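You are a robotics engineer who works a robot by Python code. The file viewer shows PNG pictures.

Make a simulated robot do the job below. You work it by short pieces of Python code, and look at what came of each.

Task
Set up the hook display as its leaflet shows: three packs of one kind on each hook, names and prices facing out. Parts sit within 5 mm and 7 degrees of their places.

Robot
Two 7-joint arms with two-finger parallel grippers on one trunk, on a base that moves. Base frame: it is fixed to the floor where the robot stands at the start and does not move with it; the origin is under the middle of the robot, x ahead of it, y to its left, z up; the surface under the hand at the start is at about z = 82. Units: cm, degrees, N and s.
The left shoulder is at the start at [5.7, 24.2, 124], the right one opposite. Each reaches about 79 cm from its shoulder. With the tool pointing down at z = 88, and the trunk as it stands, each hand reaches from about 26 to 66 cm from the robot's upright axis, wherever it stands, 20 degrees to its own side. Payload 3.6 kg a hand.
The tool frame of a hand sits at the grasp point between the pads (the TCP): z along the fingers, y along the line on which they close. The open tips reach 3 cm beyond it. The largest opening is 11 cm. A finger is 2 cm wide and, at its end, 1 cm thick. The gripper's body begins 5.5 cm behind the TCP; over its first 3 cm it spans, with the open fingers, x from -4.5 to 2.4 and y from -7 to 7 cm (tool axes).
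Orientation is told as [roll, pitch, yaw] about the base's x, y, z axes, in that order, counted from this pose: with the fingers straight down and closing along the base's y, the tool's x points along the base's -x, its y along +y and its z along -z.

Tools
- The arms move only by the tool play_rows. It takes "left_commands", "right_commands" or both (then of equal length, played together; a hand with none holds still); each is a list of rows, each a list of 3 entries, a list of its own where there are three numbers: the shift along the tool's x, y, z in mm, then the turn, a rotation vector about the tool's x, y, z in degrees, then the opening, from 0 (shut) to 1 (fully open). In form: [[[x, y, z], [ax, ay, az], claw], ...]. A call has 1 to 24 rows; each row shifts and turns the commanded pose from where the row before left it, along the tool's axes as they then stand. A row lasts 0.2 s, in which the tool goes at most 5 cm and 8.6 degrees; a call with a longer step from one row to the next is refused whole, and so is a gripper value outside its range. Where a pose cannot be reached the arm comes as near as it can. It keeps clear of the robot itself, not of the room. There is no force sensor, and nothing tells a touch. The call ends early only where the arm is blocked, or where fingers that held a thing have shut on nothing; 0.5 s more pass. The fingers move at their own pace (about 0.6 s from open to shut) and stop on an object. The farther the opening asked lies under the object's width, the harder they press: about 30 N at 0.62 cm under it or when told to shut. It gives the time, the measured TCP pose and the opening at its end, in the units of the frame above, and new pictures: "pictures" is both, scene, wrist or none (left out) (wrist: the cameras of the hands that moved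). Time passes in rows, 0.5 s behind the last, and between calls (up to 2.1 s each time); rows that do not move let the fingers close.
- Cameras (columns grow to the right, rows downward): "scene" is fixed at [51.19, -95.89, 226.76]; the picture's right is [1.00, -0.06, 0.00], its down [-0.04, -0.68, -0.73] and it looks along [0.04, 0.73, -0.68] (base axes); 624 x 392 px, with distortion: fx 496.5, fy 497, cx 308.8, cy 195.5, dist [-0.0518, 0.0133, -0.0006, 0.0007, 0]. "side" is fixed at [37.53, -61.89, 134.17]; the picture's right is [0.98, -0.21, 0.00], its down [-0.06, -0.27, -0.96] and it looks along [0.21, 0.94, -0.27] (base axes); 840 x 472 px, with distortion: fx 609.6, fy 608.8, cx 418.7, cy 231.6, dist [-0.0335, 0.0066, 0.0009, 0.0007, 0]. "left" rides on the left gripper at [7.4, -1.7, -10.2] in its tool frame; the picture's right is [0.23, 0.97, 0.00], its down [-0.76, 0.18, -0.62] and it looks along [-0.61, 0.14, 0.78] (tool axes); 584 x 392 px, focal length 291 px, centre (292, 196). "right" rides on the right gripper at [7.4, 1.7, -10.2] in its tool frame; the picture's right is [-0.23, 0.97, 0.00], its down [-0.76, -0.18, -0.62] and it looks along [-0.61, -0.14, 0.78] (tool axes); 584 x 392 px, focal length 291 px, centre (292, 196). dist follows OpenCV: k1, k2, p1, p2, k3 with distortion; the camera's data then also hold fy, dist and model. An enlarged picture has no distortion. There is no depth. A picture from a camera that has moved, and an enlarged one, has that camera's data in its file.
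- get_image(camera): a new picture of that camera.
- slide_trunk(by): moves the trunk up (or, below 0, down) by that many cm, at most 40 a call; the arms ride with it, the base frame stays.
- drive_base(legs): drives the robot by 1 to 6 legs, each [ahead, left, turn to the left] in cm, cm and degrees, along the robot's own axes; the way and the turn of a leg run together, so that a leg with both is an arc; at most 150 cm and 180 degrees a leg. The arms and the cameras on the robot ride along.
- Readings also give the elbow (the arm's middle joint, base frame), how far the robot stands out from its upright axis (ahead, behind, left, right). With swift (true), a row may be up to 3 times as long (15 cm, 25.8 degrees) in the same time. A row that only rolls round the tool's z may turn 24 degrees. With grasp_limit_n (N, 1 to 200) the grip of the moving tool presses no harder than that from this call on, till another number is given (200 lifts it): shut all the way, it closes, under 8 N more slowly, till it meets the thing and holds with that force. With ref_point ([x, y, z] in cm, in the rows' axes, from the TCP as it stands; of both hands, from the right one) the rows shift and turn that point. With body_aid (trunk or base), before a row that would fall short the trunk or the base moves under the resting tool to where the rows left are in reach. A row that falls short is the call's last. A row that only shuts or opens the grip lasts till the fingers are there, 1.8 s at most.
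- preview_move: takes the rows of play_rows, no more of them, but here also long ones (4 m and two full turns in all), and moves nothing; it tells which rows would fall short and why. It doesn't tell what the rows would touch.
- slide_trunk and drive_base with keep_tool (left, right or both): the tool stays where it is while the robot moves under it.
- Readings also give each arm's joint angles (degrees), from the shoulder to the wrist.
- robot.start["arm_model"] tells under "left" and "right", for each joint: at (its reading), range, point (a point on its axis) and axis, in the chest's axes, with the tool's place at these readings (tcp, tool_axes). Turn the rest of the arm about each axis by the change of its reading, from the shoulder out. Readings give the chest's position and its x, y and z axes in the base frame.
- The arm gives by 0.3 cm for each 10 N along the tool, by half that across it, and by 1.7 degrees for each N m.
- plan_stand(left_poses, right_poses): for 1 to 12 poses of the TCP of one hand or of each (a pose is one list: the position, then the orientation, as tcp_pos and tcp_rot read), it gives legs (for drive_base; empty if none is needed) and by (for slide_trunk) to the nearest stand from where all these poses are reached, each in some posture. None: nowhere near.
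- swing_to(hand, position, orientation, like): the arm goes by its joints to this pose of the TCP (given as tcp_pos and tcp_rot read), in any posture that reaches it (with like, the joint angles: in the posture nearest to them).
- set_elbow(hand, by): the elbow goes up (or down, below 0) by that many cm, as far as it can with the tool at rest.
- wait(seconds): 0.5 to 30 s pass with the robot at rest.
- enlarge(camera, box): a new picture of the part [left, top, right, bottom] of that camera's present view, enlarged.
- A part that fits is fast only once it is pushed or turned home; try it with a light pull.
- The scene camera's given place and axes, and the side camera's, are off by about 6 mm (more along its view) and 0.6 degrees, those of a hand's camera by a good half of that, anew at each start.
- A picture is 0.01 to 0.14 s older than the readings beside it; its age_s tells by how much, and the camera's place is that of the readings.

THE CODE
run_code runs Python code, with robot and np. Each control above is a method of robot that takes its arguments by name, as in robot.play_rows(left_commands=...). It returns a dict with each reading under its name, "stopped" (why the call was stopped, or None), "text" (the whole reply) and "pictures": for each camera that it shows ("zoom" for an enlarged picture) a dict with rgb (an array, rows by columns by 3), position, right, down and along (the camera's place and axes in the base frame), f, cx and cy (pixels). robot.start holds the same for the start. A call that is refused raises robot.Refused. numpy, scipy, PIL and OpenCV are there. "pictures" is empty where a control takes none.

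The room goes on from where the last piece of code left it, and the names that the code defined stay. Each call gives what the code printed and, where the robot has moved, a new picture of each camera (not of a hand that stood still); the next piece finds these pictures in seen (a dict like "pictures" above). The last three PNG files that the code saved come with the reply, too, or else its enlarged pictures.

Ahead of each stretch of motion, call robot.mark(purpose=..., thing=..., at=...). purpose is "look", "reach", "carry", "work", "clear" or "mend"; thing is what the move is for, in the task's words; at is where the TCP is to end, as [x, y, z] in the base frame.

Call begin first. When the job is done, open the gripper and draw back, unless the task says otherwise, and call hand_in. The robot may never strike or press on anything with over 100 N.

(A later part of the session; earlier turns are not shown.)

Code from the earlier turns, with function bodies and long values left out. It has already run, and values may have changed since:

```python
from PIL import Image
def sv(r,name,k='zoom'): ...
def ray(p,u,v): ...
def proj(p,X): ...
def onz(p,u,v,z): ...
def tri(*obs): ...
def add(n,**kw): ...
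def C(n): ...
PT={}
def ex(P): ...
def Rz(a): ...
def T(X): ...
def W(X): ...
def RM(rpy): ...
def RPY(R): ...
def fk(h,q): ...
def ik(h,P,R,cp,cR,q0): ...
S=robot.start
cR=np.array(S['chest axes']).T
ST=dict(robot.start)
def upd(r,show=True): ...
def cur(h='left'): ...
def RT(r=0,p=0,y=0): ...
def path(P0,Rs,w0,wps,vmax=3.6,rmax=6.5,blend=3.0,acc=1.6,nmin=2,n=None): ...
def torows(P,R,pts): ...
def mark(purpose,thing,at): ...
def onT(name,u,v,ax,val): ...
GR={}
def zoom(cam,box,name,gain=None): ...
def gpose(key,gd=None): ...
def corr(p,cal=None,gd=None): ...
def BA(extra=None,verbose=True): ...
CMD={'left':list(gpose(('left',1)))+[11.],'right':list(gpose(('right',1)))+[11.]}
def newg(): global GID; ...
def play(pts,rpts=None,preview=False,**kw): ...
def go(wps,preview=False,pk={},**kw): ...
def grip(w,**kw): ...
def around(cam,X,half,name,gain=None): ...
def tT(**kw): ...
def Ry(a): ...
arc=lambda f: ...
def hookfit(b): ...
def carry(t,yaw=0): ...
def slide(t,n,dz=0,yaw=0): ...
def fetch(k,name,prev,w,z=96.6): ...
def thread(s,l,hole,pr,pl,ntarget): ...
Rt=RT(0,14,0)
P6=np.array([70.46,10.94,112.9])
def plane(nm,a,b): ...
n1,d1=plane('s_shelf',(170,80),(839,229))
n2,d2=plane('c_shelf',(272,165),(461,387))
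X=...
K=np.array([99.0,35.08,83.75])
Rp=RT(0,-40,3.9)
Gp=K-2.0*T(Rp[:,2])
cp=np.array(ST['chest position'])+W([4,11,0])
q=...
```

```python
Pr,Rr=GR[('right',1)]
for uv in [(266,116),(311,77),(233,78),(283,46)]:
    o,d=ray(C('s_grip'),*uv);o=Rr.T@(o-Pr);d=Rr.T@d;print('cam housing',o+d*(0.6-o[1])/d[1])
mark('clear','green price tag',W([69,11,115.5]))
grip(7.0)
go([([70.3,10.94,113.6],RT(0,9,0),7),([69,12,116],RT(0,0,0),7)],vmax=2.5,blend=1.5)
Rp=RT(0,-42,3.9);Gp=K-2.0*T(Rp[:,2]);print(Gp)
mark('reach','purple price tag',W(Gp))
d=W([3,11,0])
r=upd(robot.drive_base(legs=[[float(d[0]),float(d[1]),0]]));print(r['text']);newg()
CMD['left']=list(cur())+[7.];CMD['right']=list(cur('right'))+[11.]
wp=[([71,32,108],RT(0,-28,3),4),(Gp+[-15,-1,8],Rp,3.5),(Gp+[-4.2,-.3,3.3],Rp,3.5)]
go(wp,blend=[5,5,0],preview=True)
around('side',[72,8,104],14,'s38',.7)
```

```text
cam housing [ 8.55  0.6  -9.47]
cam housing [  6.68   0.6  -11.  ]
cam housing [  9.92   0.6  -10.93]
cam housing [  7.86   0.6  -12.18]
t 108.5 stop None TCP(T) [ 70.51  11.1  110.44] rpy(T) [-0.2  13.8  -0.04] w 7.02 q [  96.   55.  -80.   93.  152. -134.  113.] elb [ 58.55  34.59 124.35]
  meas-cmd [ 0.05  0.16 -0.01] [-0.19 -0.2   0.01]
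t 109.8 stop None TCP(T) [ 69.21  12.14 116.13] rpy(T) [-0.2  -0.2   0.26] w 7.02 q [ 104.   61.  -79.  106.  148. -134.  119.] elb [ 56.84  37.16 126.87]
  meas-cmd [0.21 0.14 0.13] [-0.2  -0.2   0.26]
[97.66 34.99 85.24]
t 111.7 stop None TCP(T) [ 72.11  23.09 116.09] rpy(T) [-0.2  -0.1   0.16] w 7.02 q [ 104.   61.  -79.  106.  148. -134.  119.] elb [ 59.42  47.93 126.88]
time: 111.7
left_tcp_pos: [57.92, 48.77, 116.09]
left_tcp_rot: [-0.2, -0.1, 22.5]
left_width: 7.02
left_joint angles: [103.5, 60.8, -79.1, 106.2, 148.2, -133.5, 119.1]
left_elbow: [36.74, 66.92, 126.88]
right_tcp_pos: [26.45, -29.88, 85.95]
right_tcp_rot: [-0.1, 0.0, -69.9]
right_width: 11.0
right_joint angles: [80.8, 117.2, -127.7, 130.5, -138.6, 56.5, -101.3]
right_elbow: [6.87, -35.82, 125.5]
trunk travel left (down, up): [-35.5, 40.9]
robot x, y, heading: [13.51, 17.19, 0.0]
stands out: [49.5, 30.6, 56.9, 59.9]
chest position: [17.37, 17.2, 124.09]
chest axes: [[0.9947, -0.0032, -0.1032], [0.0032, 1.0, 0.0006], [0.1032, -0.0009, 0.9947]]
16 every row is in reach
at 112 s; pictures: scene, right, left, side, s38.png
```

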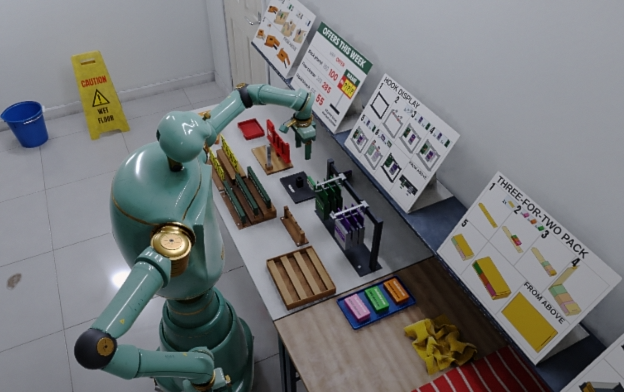

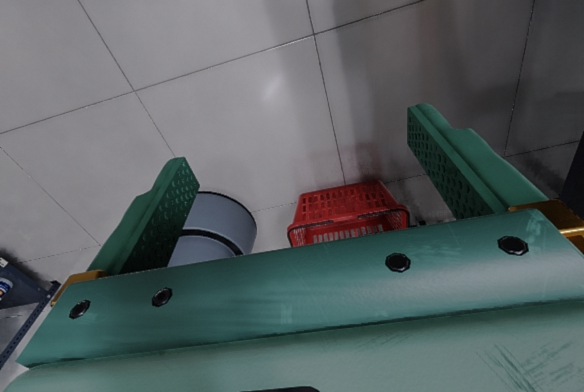

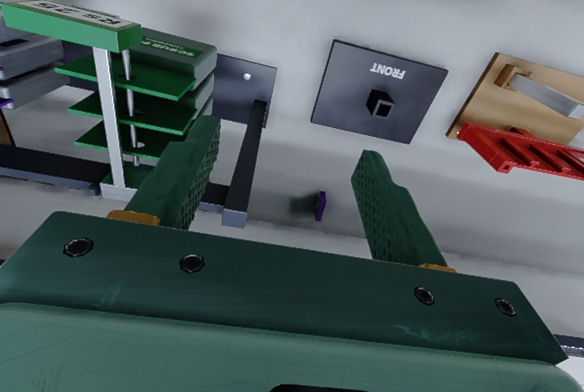

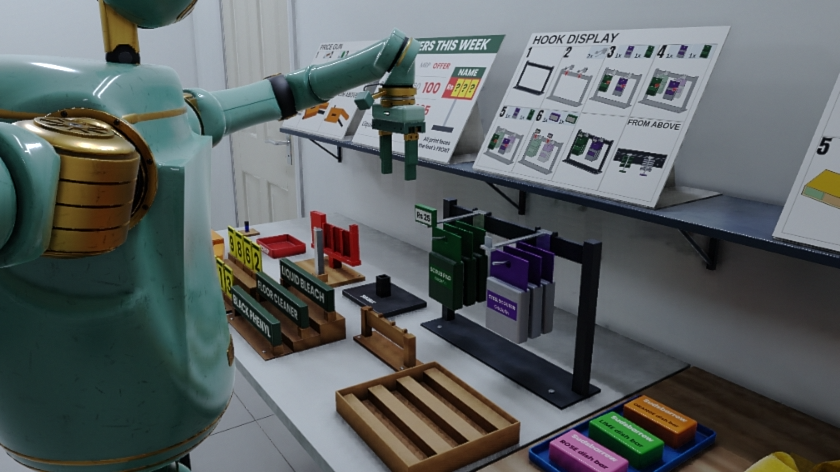

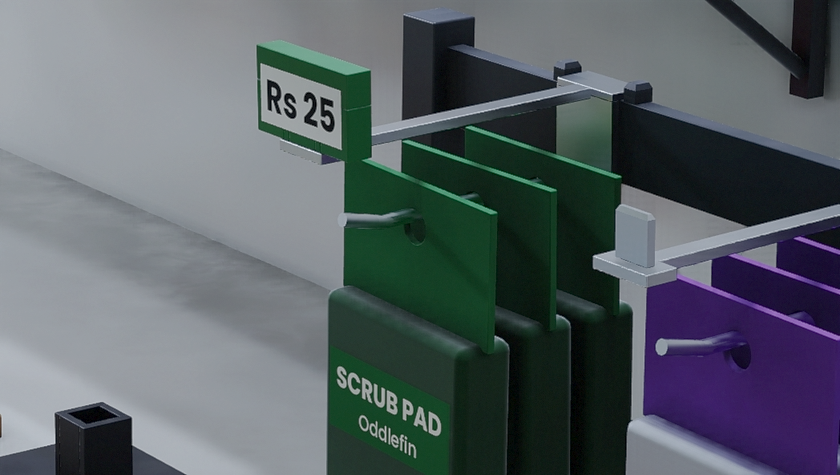

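```python
zoom('left',[290,180,350,228],'l38',.7);print(proj(C('l38'),[PT[k] for k in ['pt_fr','pt_rr','pt_rl']]))
go(wp,blend=[5,5,0],vmax=3.2)
zoom('left',[190,60,400,220],'l39',.7);around('side',[88,35,98],26,'s39',.7)
print(proj(C('l39'),[PT[k] for k in ['pt_fr','pt_rr','pt_rl','pb_fl','pb_rl']]))
```

```text
[[256.5  335.4 ]
 [292.87 339.19]
 [345.68 174.7 ]]
t 115.6 stop None TCP(T) [93.29 34.75 88.33] rpy(T) [  0.2  -41.8    3.66] w 3.64 q [ 66.  58. -85.  73.  50. -48.  82.] elb [ 58.05  47.75 114.68]
  meas-cmd [-0.17  0.06 -0.21] [ 0.14  0.21 -0.11]
[[236.12 246.39]
 [265.32 252.43]
 [300.04 191.03]
 [278.72  61.13]
 [317.59  70.7 ]]
at 116 s; pictures: scene, left, side, l38.png, l39.png, s39.png
```

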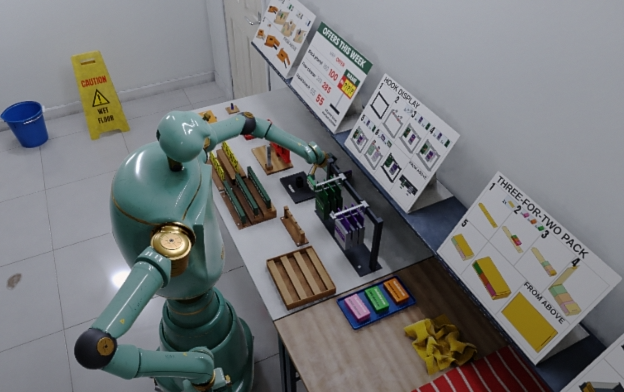

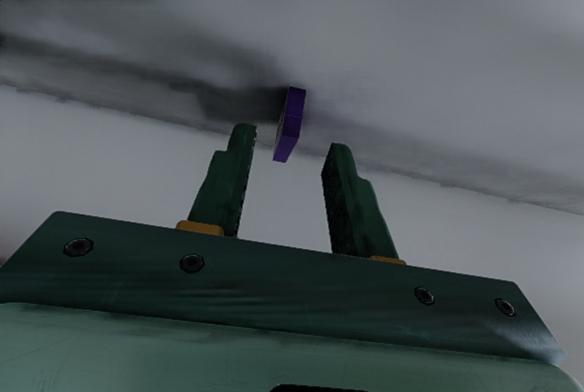

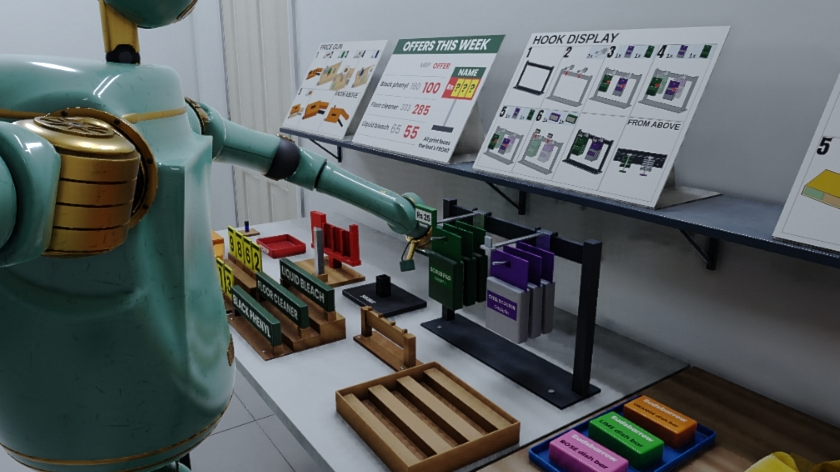

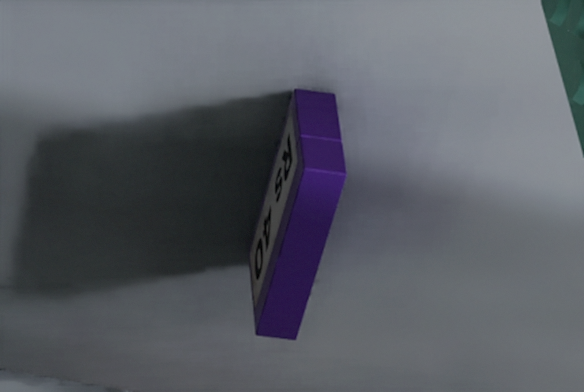

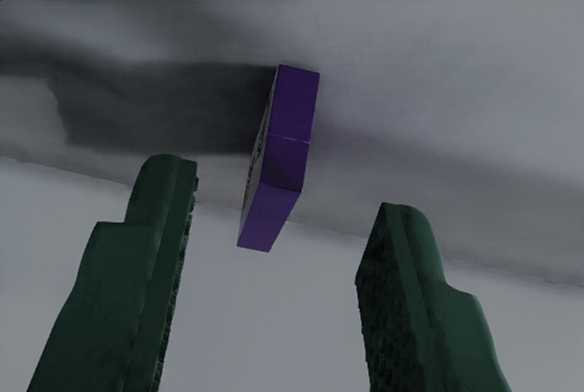

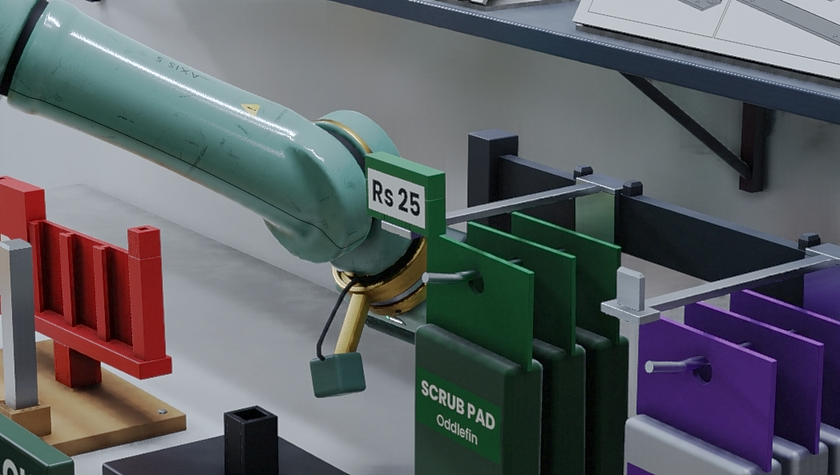

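```python
CMD['left'][0]=CMD['left'][0]+W([-.1,.03,-.14])
Gp2=Gp+[0,0,.22]
go([(Gp2,Rp,2.8)],vmax=2,acc=1.1)
grip(0,grasp_limit_n=28)
zoom('left',[190,60,400,220],'l40',.6);around('scene',[98,35,85],9,'c40',.6)
```

```text
t 117.0 stop None TCP(T) [97.76 35.24 85.49] rpy(T) [ -0.2  -42.1    3.86] w 2.82 q [ 66.  48. -85.  50.  56. -36.  66.] elb [ 60.54  42.77 112.47]
  meas-cmd [0.1  0.26 0.03] [-0.14 -0.11 -0.17]
t 117.5 stop None TCP(T) [97.8  35.22 85.54] rpy(T) [ -0.2  -42.1    3.86] w 0.96 q [ 66.  48. -85.  50.  56. -36.  66.] elb [ 60.33  42.6  112.76]
  meas-cmd [0.13 0.23 0.08] [-0.14 -0.11 -0.17]
at 118 s; pictures: scene, left, side, l40.png, c40.png
```

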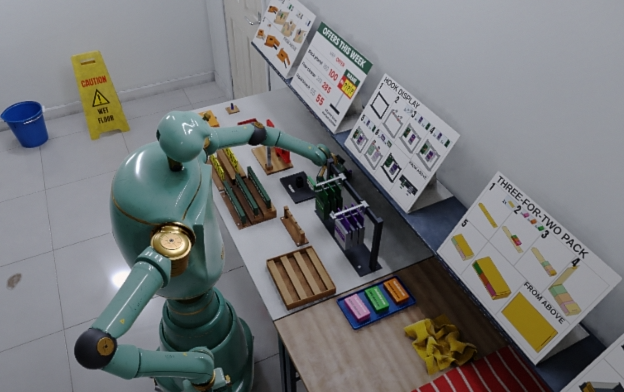

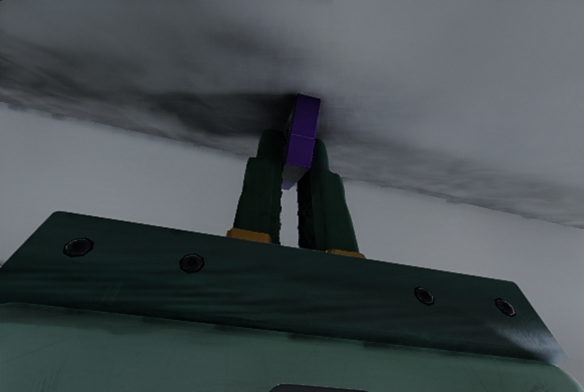

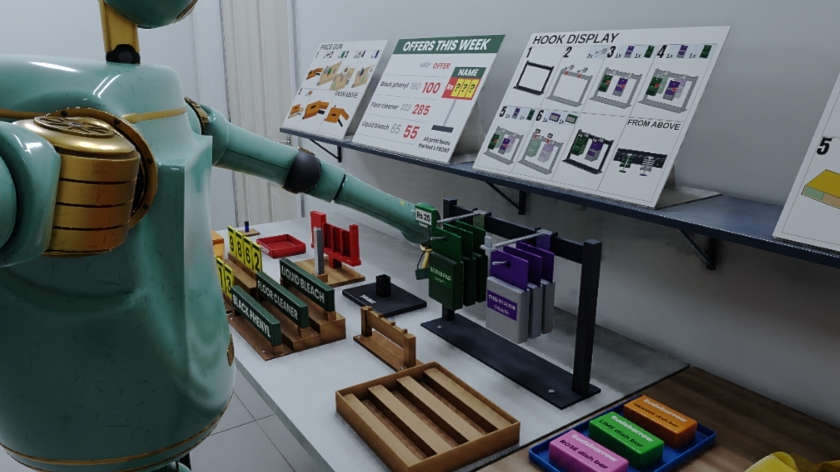

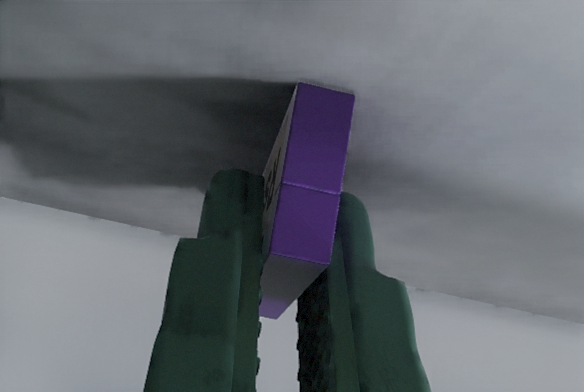

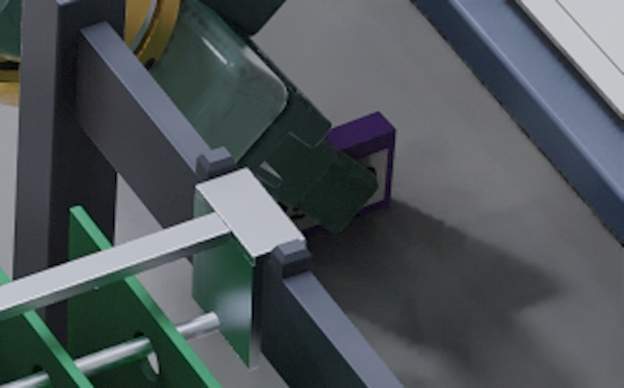

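```python
CMD['left'][0]=CMD['left'][0]+W([.05,.13,.03]);p0=T(CMD['left'][0])
Rq=RT(0,-42,-90)
wp=[(p0+[-.3,0,1.2],Rp,0),(p0+[-4.2,-.3,3.6],Rp,0),(p0+[-15,-1,8.5],Rp,0),([74,33,103],RT(0,-42,0),0),([73,28,117],RT(0,-42,-35),0),([70,8,117],RT(0,-42,-80),0),([69.97,-3.93,116],Rq,0),([69.97,-3.93,112.9],Rq,0)]
bl=[.6,2,4,5,6,5,2,0]
go(wp,blend=bl,preview=True)
```

```text
28 every row is in reach
at 118 s; pictures: scene, side
```

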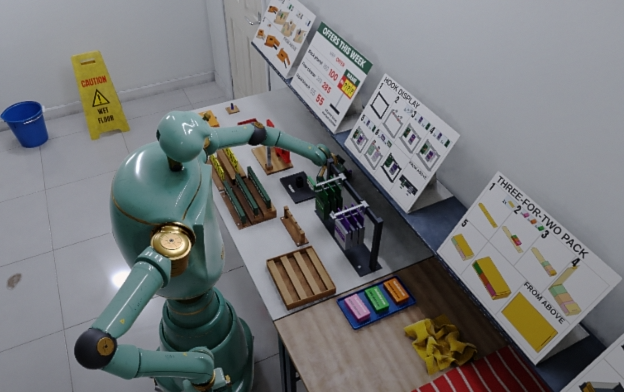

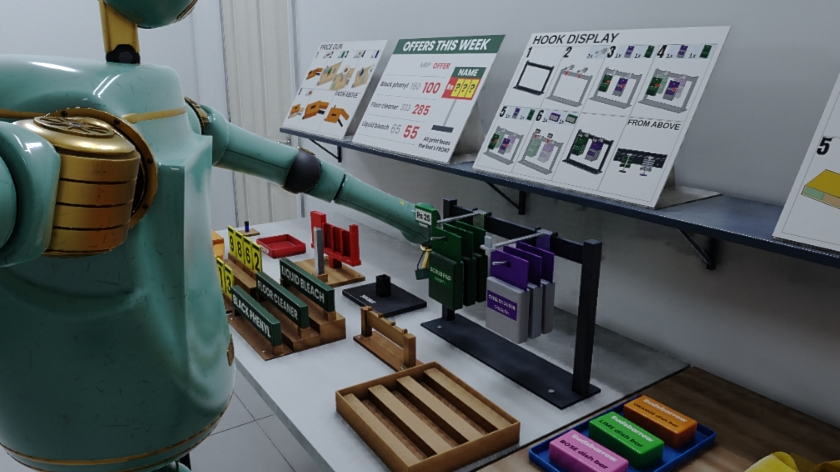

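```python
pts=path(*CMD['left'],[(W(p),r,w) for p,r,w in wp],blend=bl,vmax=4.6,rmax=8.3);print(len(pts));assert len(pts)<=24
mark('carry','purple price tag',W([69.97,-3.93,110.5]))
play(pts)
zoom('left',[210,30,400,200],'l41',.7);around('side',[70,-5,109],6,'s41',.7);around('scene',[70,-5,109],8,'c41',.7)
```

```text
23
t 123.2 stop None TCP(T) [ 69.87  -3.85 113.27] rpy(T) [ -0.3  -41.9  -89.84] w 0.96 q [ 84.  37. -68. 101. 109. -76.  15.] elb [ 64.    35.91 119.48]
  meas-cmd [-0.1   0.08  0.37] [ 0.1   0.22 -0.04]
at 123 s; pictures: scene, left, side, l41.png, s41.png, c41.png
```

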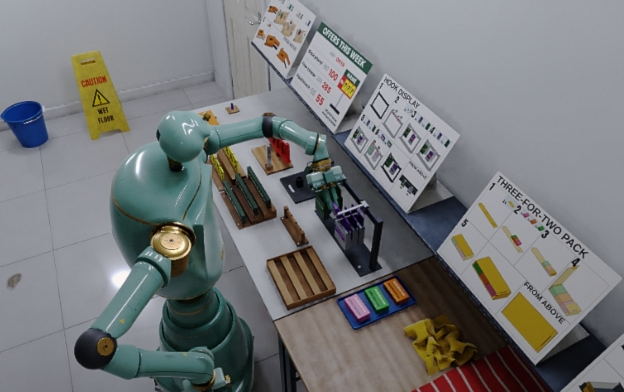

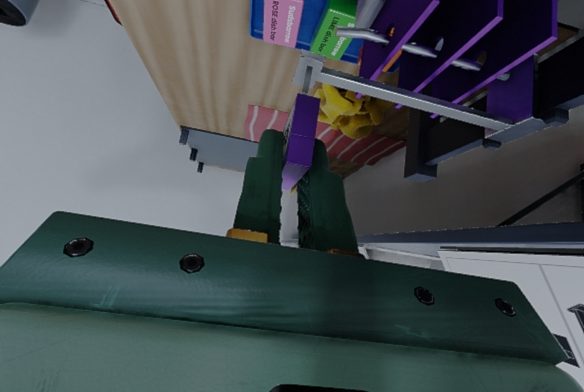

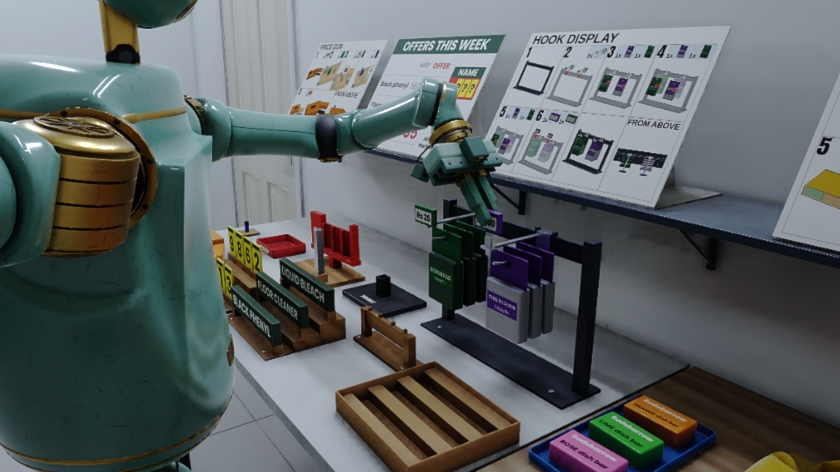

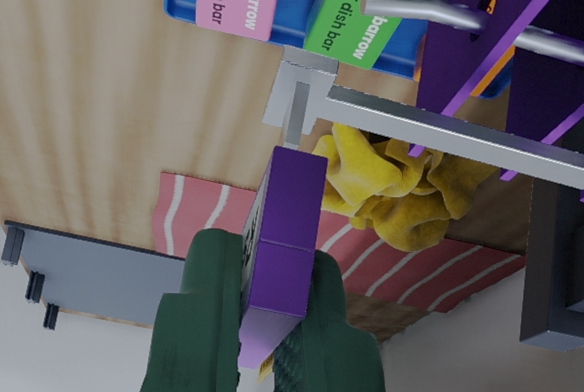

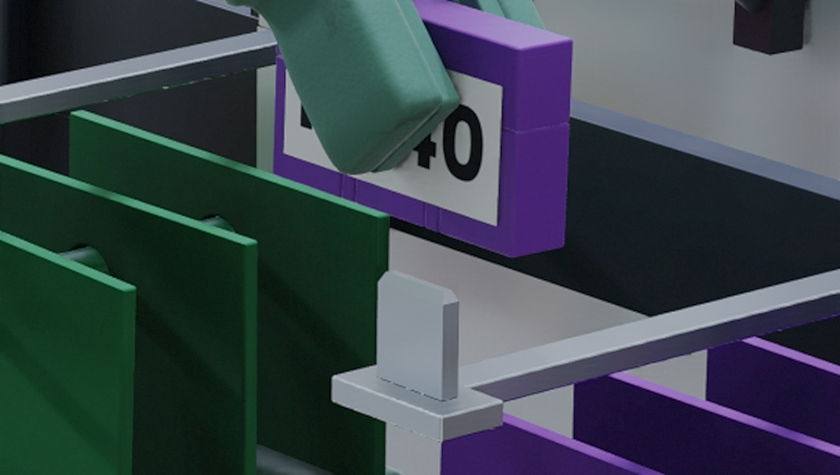

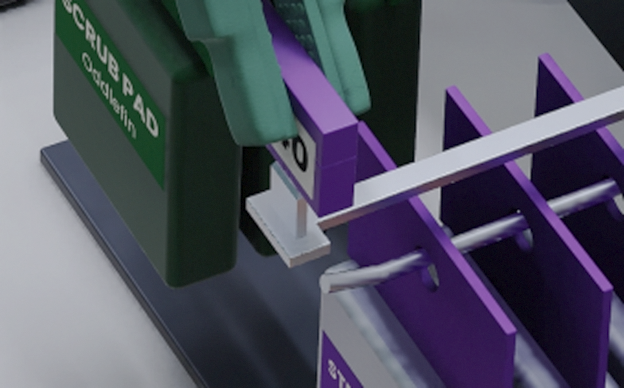

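```python
M={}
for n,kw in dict(bfl=dict(s41=(275,172),l41=(276,146)),bfr=dict(s41=(510,257),c41=(319,215)),brr=dict(s41=(565,246),c41=(353,204)),tfr=dict(s41=(515,48),c41=(323,134)),trr=dict(s41=(572,39),c41=(358,122)),pfl=dict(s41=(332,376),l41=(280,60)),pfl2=dict(s41=(332,376),c41=(246,200)),pfr=dict(s41=(441,415),l41=(262,121)),pfr2=dict(s41=(441,415),c41=(289,259)),prr=dict(s41=(503,401),c41=(330,243)),tabfl=dict(s41=(378,377),l41=(296,82))).items():
    M[n]=tT(**kw);print(n,M[n])
tb=M['bfl'][0][1];print('tag',[onT('l41',*u,1,tb) for u in [(276,146),(327,156),(247,306),(305,317)]])
tt=M['tabfl'][0][1];print('tab',[onT('l41',*u,1,tt) for u in [(296,82),(310,84),(285,139),(299,142)]],'plat',[onT('l41',*u,1,M['pfl'][0][1]) for u in [(280,60),(337,72)]])
P,R=cur();print('cam corner',[T(P+R@np.array([x,y,z])) for x,z in[(8.6,-9.4),(10,-10.9)] for y in(-3,-.4)])
```

```text
bfl (array([ 69.47,  -2.55, 109.53]), [0.03, 0.03])
bfr (array([ 69.53,  -7.52, 109.4 ]), [0.0, 0.0])
brr (array([ 70.48,  -7.59, 109.43]), [0.02, 0.02])
tfr (array([ 69.4 ,  -7.65, 112.43]), [0.03, 0.03])
trr (array([ 70.4 ,  -7.67, 112.44]), [0.0, 0.0])
pfl (array([ 69.43,  -4.01, 106.82]), [0.04, 0.04])
pfl2 (array([ 69.4,  -4. , 106.8]), [0.0, 0.0])
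pfr (array([ 69.47,  -6.32, 106.82]), [0.03, 0.03])
pfr2 (array([ 69.4 ,  -6.37, 106.82]), [0.0, 0.0])
prr (array([ 70.62,  -6.3 , 106.8 ]), [0.01, 0.01])
tabfl (array([ 69.88,  -4.51, 106.86]), [0.05, 0.05])
tag [array([ 69.49,  -2.55, 109.56]), array([ 70.41,  -2.55, 109.52]), array([ 69.44,  -2.55, 112.5 ]), array([ 70.43,  -2.55, 112.49])]
tab [array([ 69.91,  -4.51, 106.9 ]), array([ 70.21,  -4.51, 106.86]), array([ 69.87,  -4.51, 108.23]), array([ 70.17,  -4.51, 108.23])] plat [array([ 69.45,  -4.01, 106.85]), array([ 70.65,  -4.01, 106.79])]
cam corner [array([ 66.89,   8.83, 114.53]), array([ 69.49,   8.83, 114.52]), array([ 66.89,  10.88, 114.72]), array([ 69.49,  10.88, 114.71])]
at 123 s; pictures: none, as the robot has not moved
```

```python
P7=np.array([70.05,-3.9,112.9]);Rq=RT(0,-43,-90)
play([(W(P7+[0,0,-d]),Rq,0) for d in (.3,.75,1.1,1.4,1.6)])
zoom('left',[210,30,400,200],'l42',.7);around('side',[70,-5,109],6,'s42',.7)
```

```text
t 124.7 stop None TCP(T) [ 69.87  -3.76 111.49] rpy(T) [ -0.3  -42.9  -89.74] w 0.96 q [ 81.  37. -67. 102. 107. -74.  13.] elb [ 63.94  36.41 118.12]
  meas-cmd [-0.18  0.14  0.19] [0.1  0.22 0.06]
at 125 s; pictures: scene, left, side, l42.png, s42.png
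```

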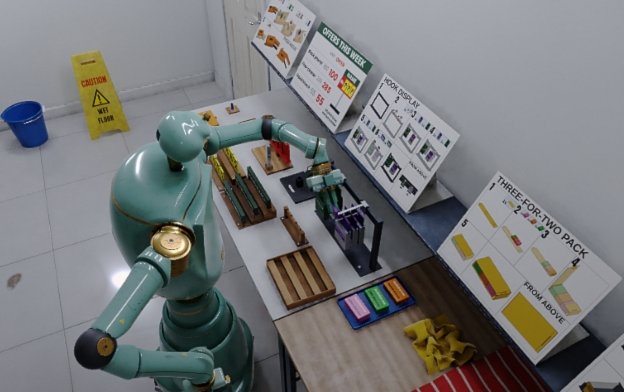

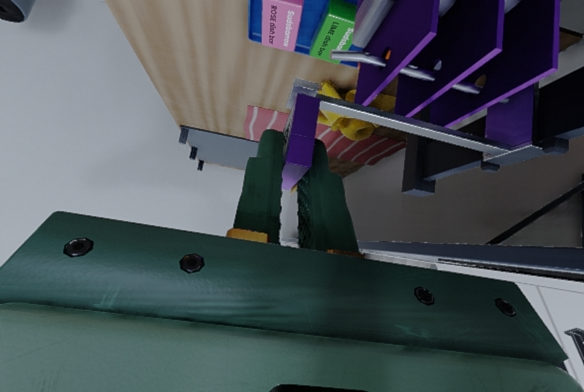

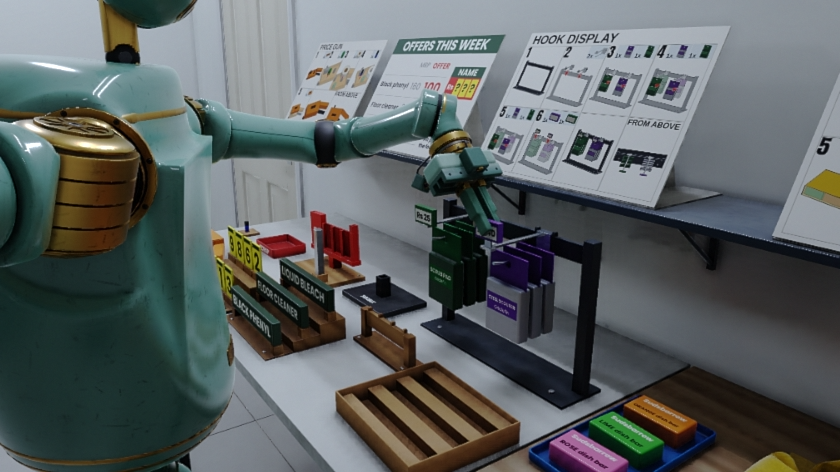

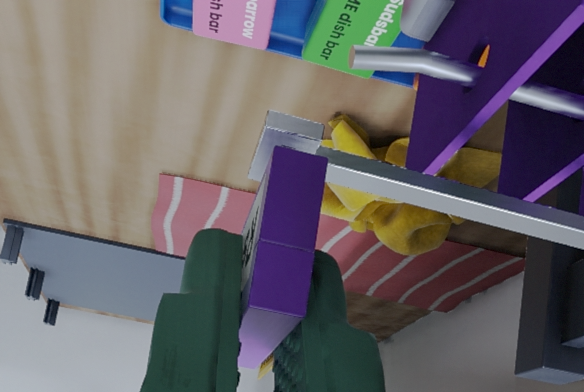

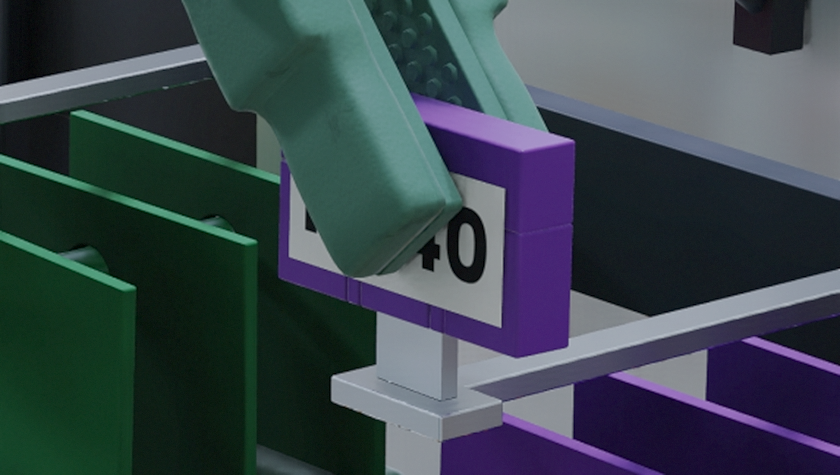

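```python
print(onT('s42',279,277,0,69.54),onT('s42',515,358,0,69.54))
play([(W(P7+[0,0,-d]),Rq,0) for d in (1.9,2.3,2.6,2.76)])
zoom('left',[210,30,400,200],'l43',.7);around('side',[70,-5,109],6,'s43',.7)
```

```text
[ 69.54  -2.59 107.92] [ 69.54  -7.71 107.98]
t 125.7 stop None TCP(T) [ 70.09  -3.73 110.47] rpy(T) [ -0.3  -42.9  -89.84] w 0.96 q [ 80.  37. -68. 101. 106. -73.  12.] elb [ 63.92  36.39 117.82]
  meas-cmd [0.04 0.17 0.33] [ 0.1   0.22 -0.04]
at 126 s; pictures: scene, left, side, l43.png, s43.png
```

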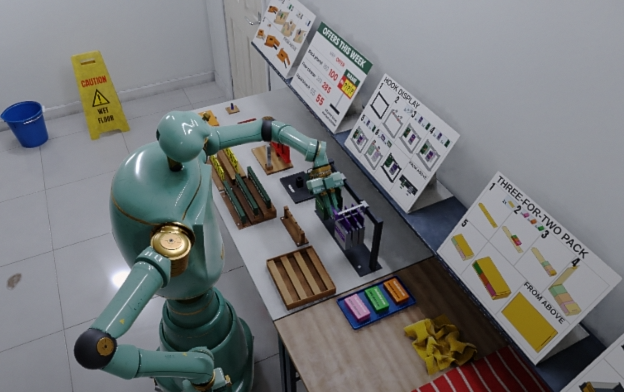

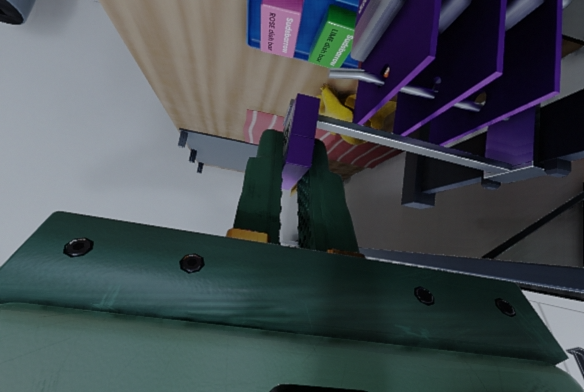

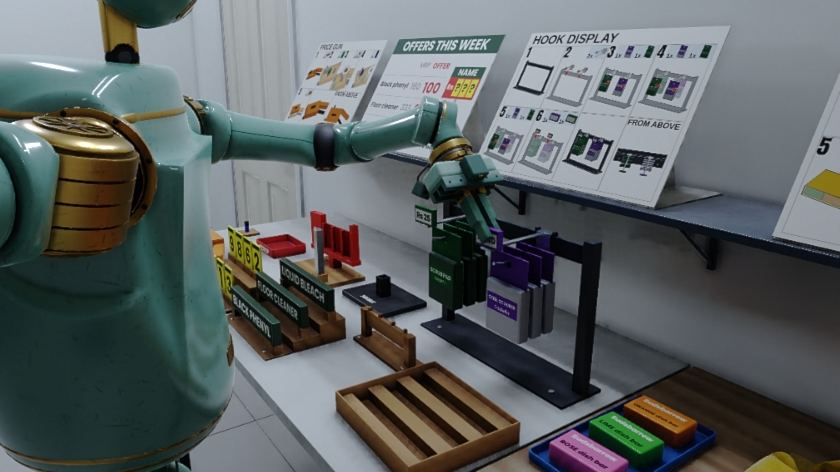

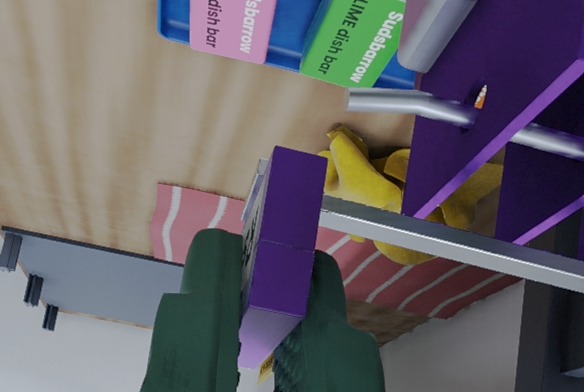

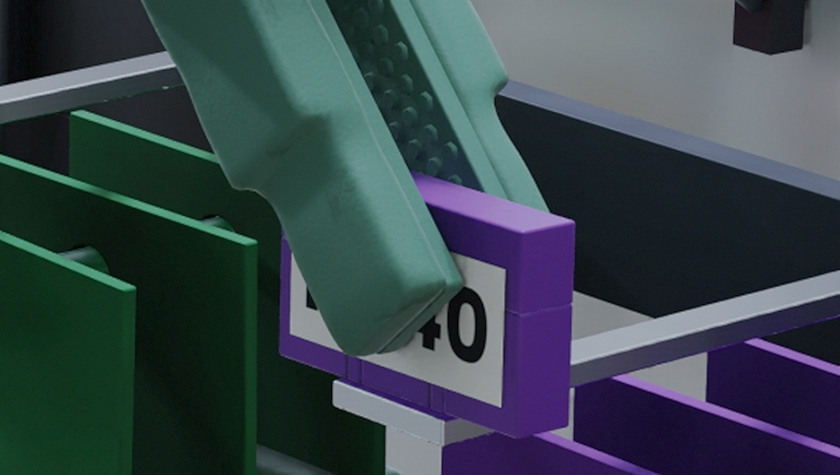

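```python
mark('clear','purple price tag',W([59,1,118]))
grip(3.0)
go([([70.05,-1,116.5],Rq,3.5),([59,1,118],Rq,11)],blend=2.5,vmax=3)
around('side',[76,3,101],22,'s44',.75);around('scene',[76,3,103],17,'c44',.7);around('side',[75,3,106],13,'s44b',.7)
```

```text
t 126.4 stop None TCP(T) [ 70.17  -3.89 110.24] rpy(T) [ -0.3  -42.9  -89.84] w 2.96 q [ 80.  37. -68. 101. 105. -73.  12.] elb [ 63.84  36.38 117.53]
  meas-cmd [0.12 0.01 0.1 ] [ 0.1   0.22 -0.04]
t 128.7 stop None TCP(T) [ 59.18   0.92 118.29] rpy(T) [  0.   -43.1  -90.14] w 10.97 q [ 91.  46. -67. 128. 110. -78.  37.] elb [ 63.25  41.15 123.06]
  meas-cmd [ 0.18 -0.08  0.29] [-0.1   0.   -0.14]
at 129 s; pictures: scene, left, side, s44.png, c44.png, s44b.png
```

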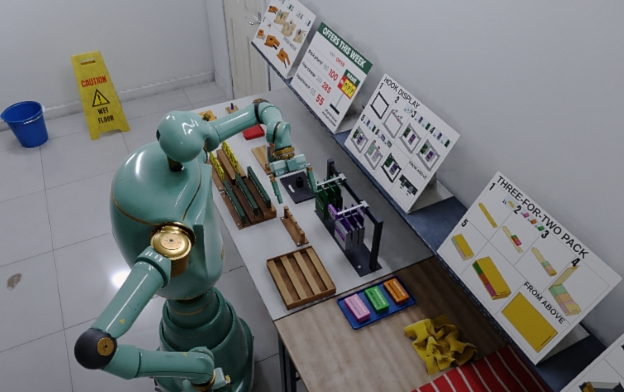

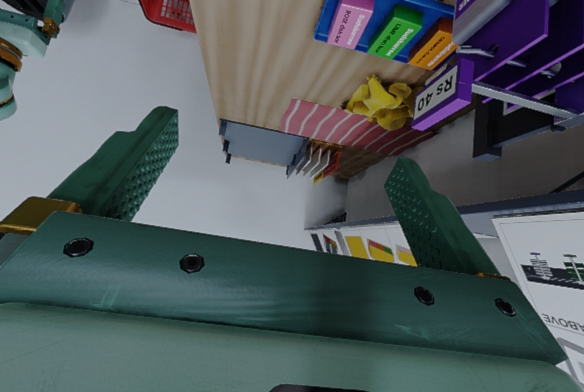

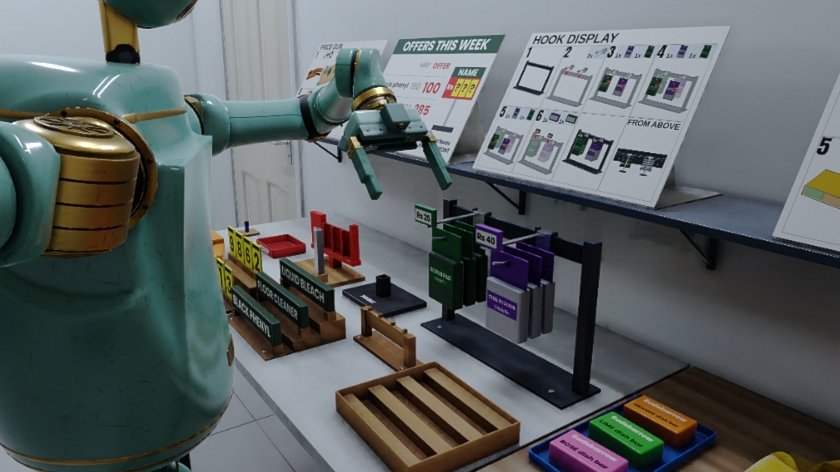

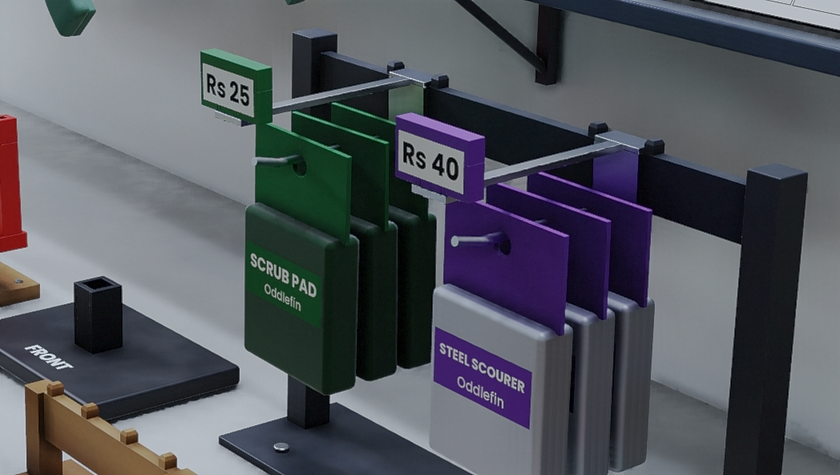

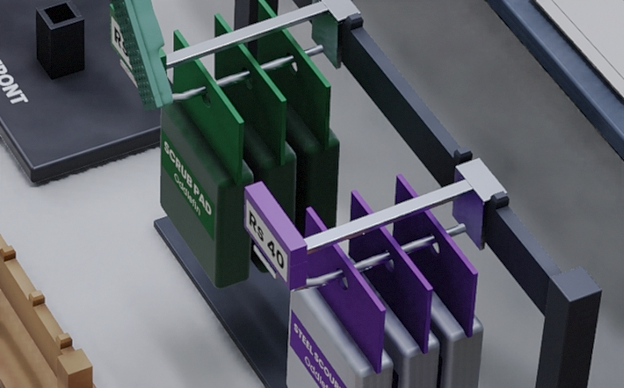

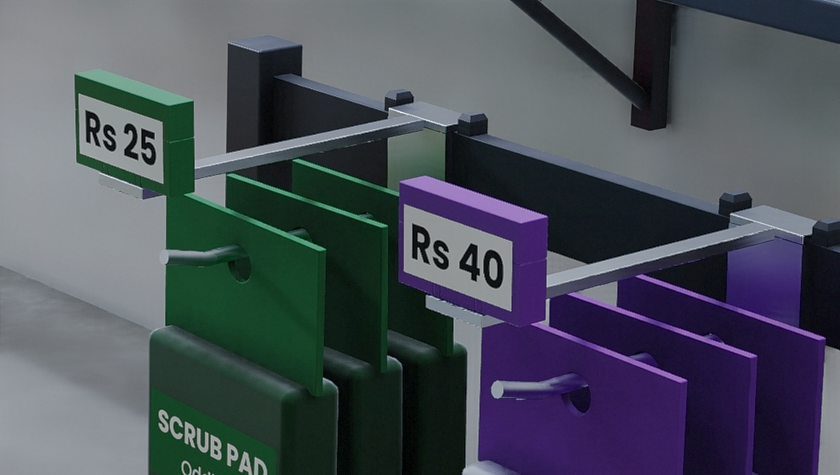

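```python
bar=82.55
for n,kw,l,tg in [('g3',dict(s44=(349.5,155),c44=(241,122)),(176,31),8.19),('g2',dict(s44=(387,142),c44=(284.5,100)),(218,15),5.44),('p3',dict(s44=(567,235.5),c44=(383,310)),(309,207),8.19),('p2',dict(s44=(609,220.5),c44=(430.5,291)),(354,191),5.44),('p1',dict(s44=(650,209.5),c44=(476,275)),(400,175),2.66)]:
    r,e=tT(**kw);L=onT('c44',*l,2,r[2]);c=(r+L)/2;print(n,r,L,'from bar %.2f (leaflet %.2f) t %.2f yaw %.1f'%(bar-c[0],tg,c[1],np.degrees(np.arctan2(r[0]-L[0],L[1]-r[1]))))
print('g1',onT('c44',328,86,2,105.0))
print('g3 card lower right',tT(s44=(348,246),c44=(240,184)),'p3',tT(s44=(562,335),c44=(379,373)))
print('ptag',tT(s44b=(521,221),c44=(290,252)),onT('s44b',518,326,0,69.53),onT('s44b',399,284,0,69.53),'gtag',onT('s44b',169,197,0,69.49),onT('s44b',76,162,0,69.49))
print('post',tT(s44=(808,172),c44=(602,290)),T(PT['Rrr']))
a=robot.get_image(camera='scene')['pictures']['scene']['rgb'];b=S['pictures']['scene']['rgb']
Image.fromarray(np.hstack([b[80:392,170:520],a[80:392,170:520]])).resize((1400,624),Image.BICUBIC).save('cmp.png')
zoom('left',[490,210,584,320],'l_leaf')
```

```text
g3 [ 74.12   6.54 104.9 ] [ 74.24  14.96 104.9 ] from bar 8.37 (leaflet 8.19) t 10.75 yaw -0.9
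g2 [ 77.07   7.   105.03] [ 76.98  15.05 105.03] from bar 5.53 (leaflet 5.44) t 11.02 yaw 0.6
p3 [ 74.26  -9.45 104.85] [ 74.38  -0.98 104.85] from bar 8.23 (leaflet 8.19) t -5.22 yaw -0.8
p2 [ 77.07  -9.43 105.04] [ 77.07  -1.1  105.04] from bar 5.48 (leaflet 5.44) t -5.26 yaw 0.0
p1 [ 79.79  -9.47 105.1 ] [ 79.91  -1.13 105.1 ] from bar 2.70 (leaflet 2.66) t -5.30 yaw -0.8
g1 [ 79.84   7.01 105.  ]
g3 card lower right (array([74.42,  6.89, 99.67]), [0.02, 0.02]) p3 (array([74.4 , -9.36, 99.83]), [0.0, 0.0])
ptag (array([ 69.33,  -7.91, 109.89]), [0.0, 0.0]) [ 69.53  -7.74 106.82] [ 69.53  -2.66 106.75] gtag [ 69.49   8.49 106.79] [ 69.49  13.65 106.79]
post (array([ 83.57, -15.46, 107.85]), [0.0, 0.0]) [ 83.57 -15.49 107.84]
at 129 s; pictures: cmp.png, l_leaf.png
```

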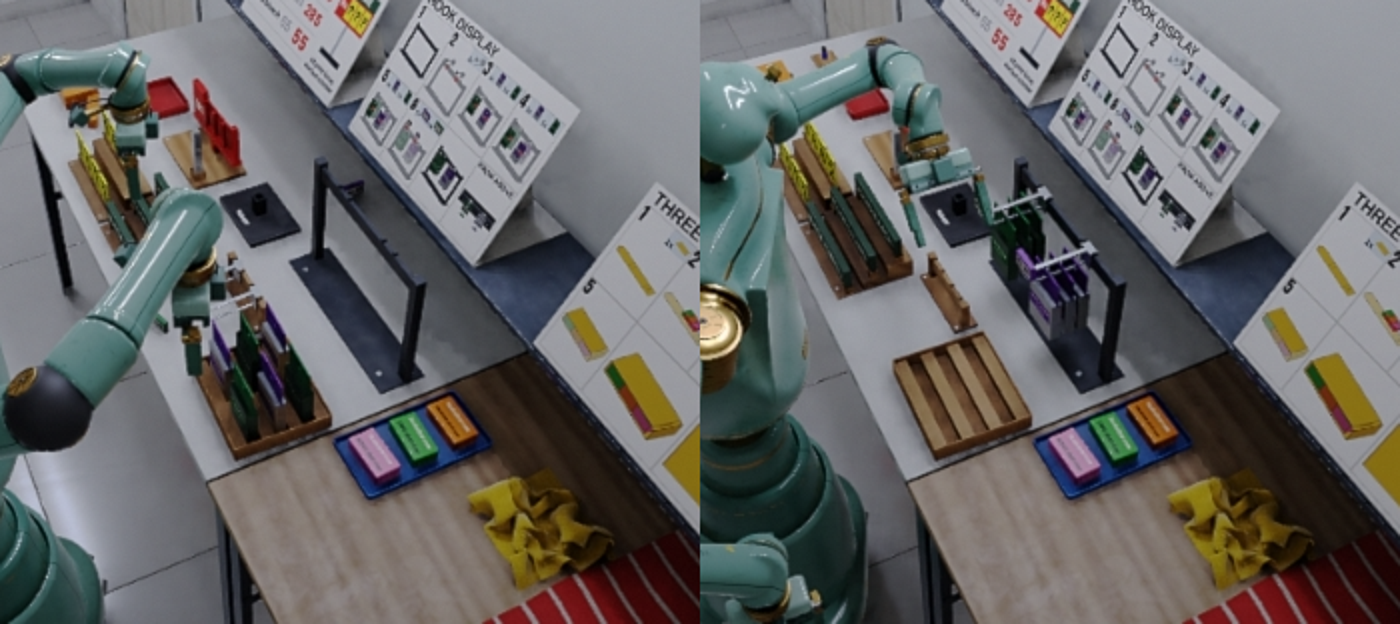

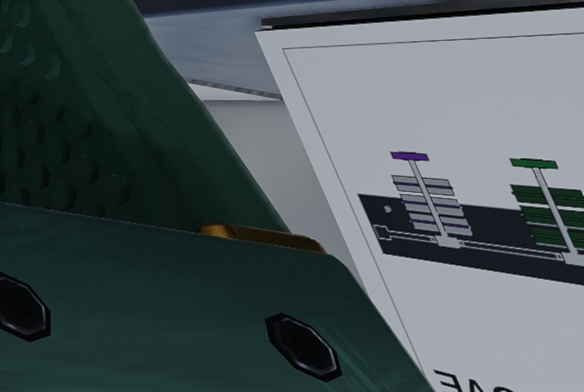

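Request:
hand_in()

```text
Handed in.
```

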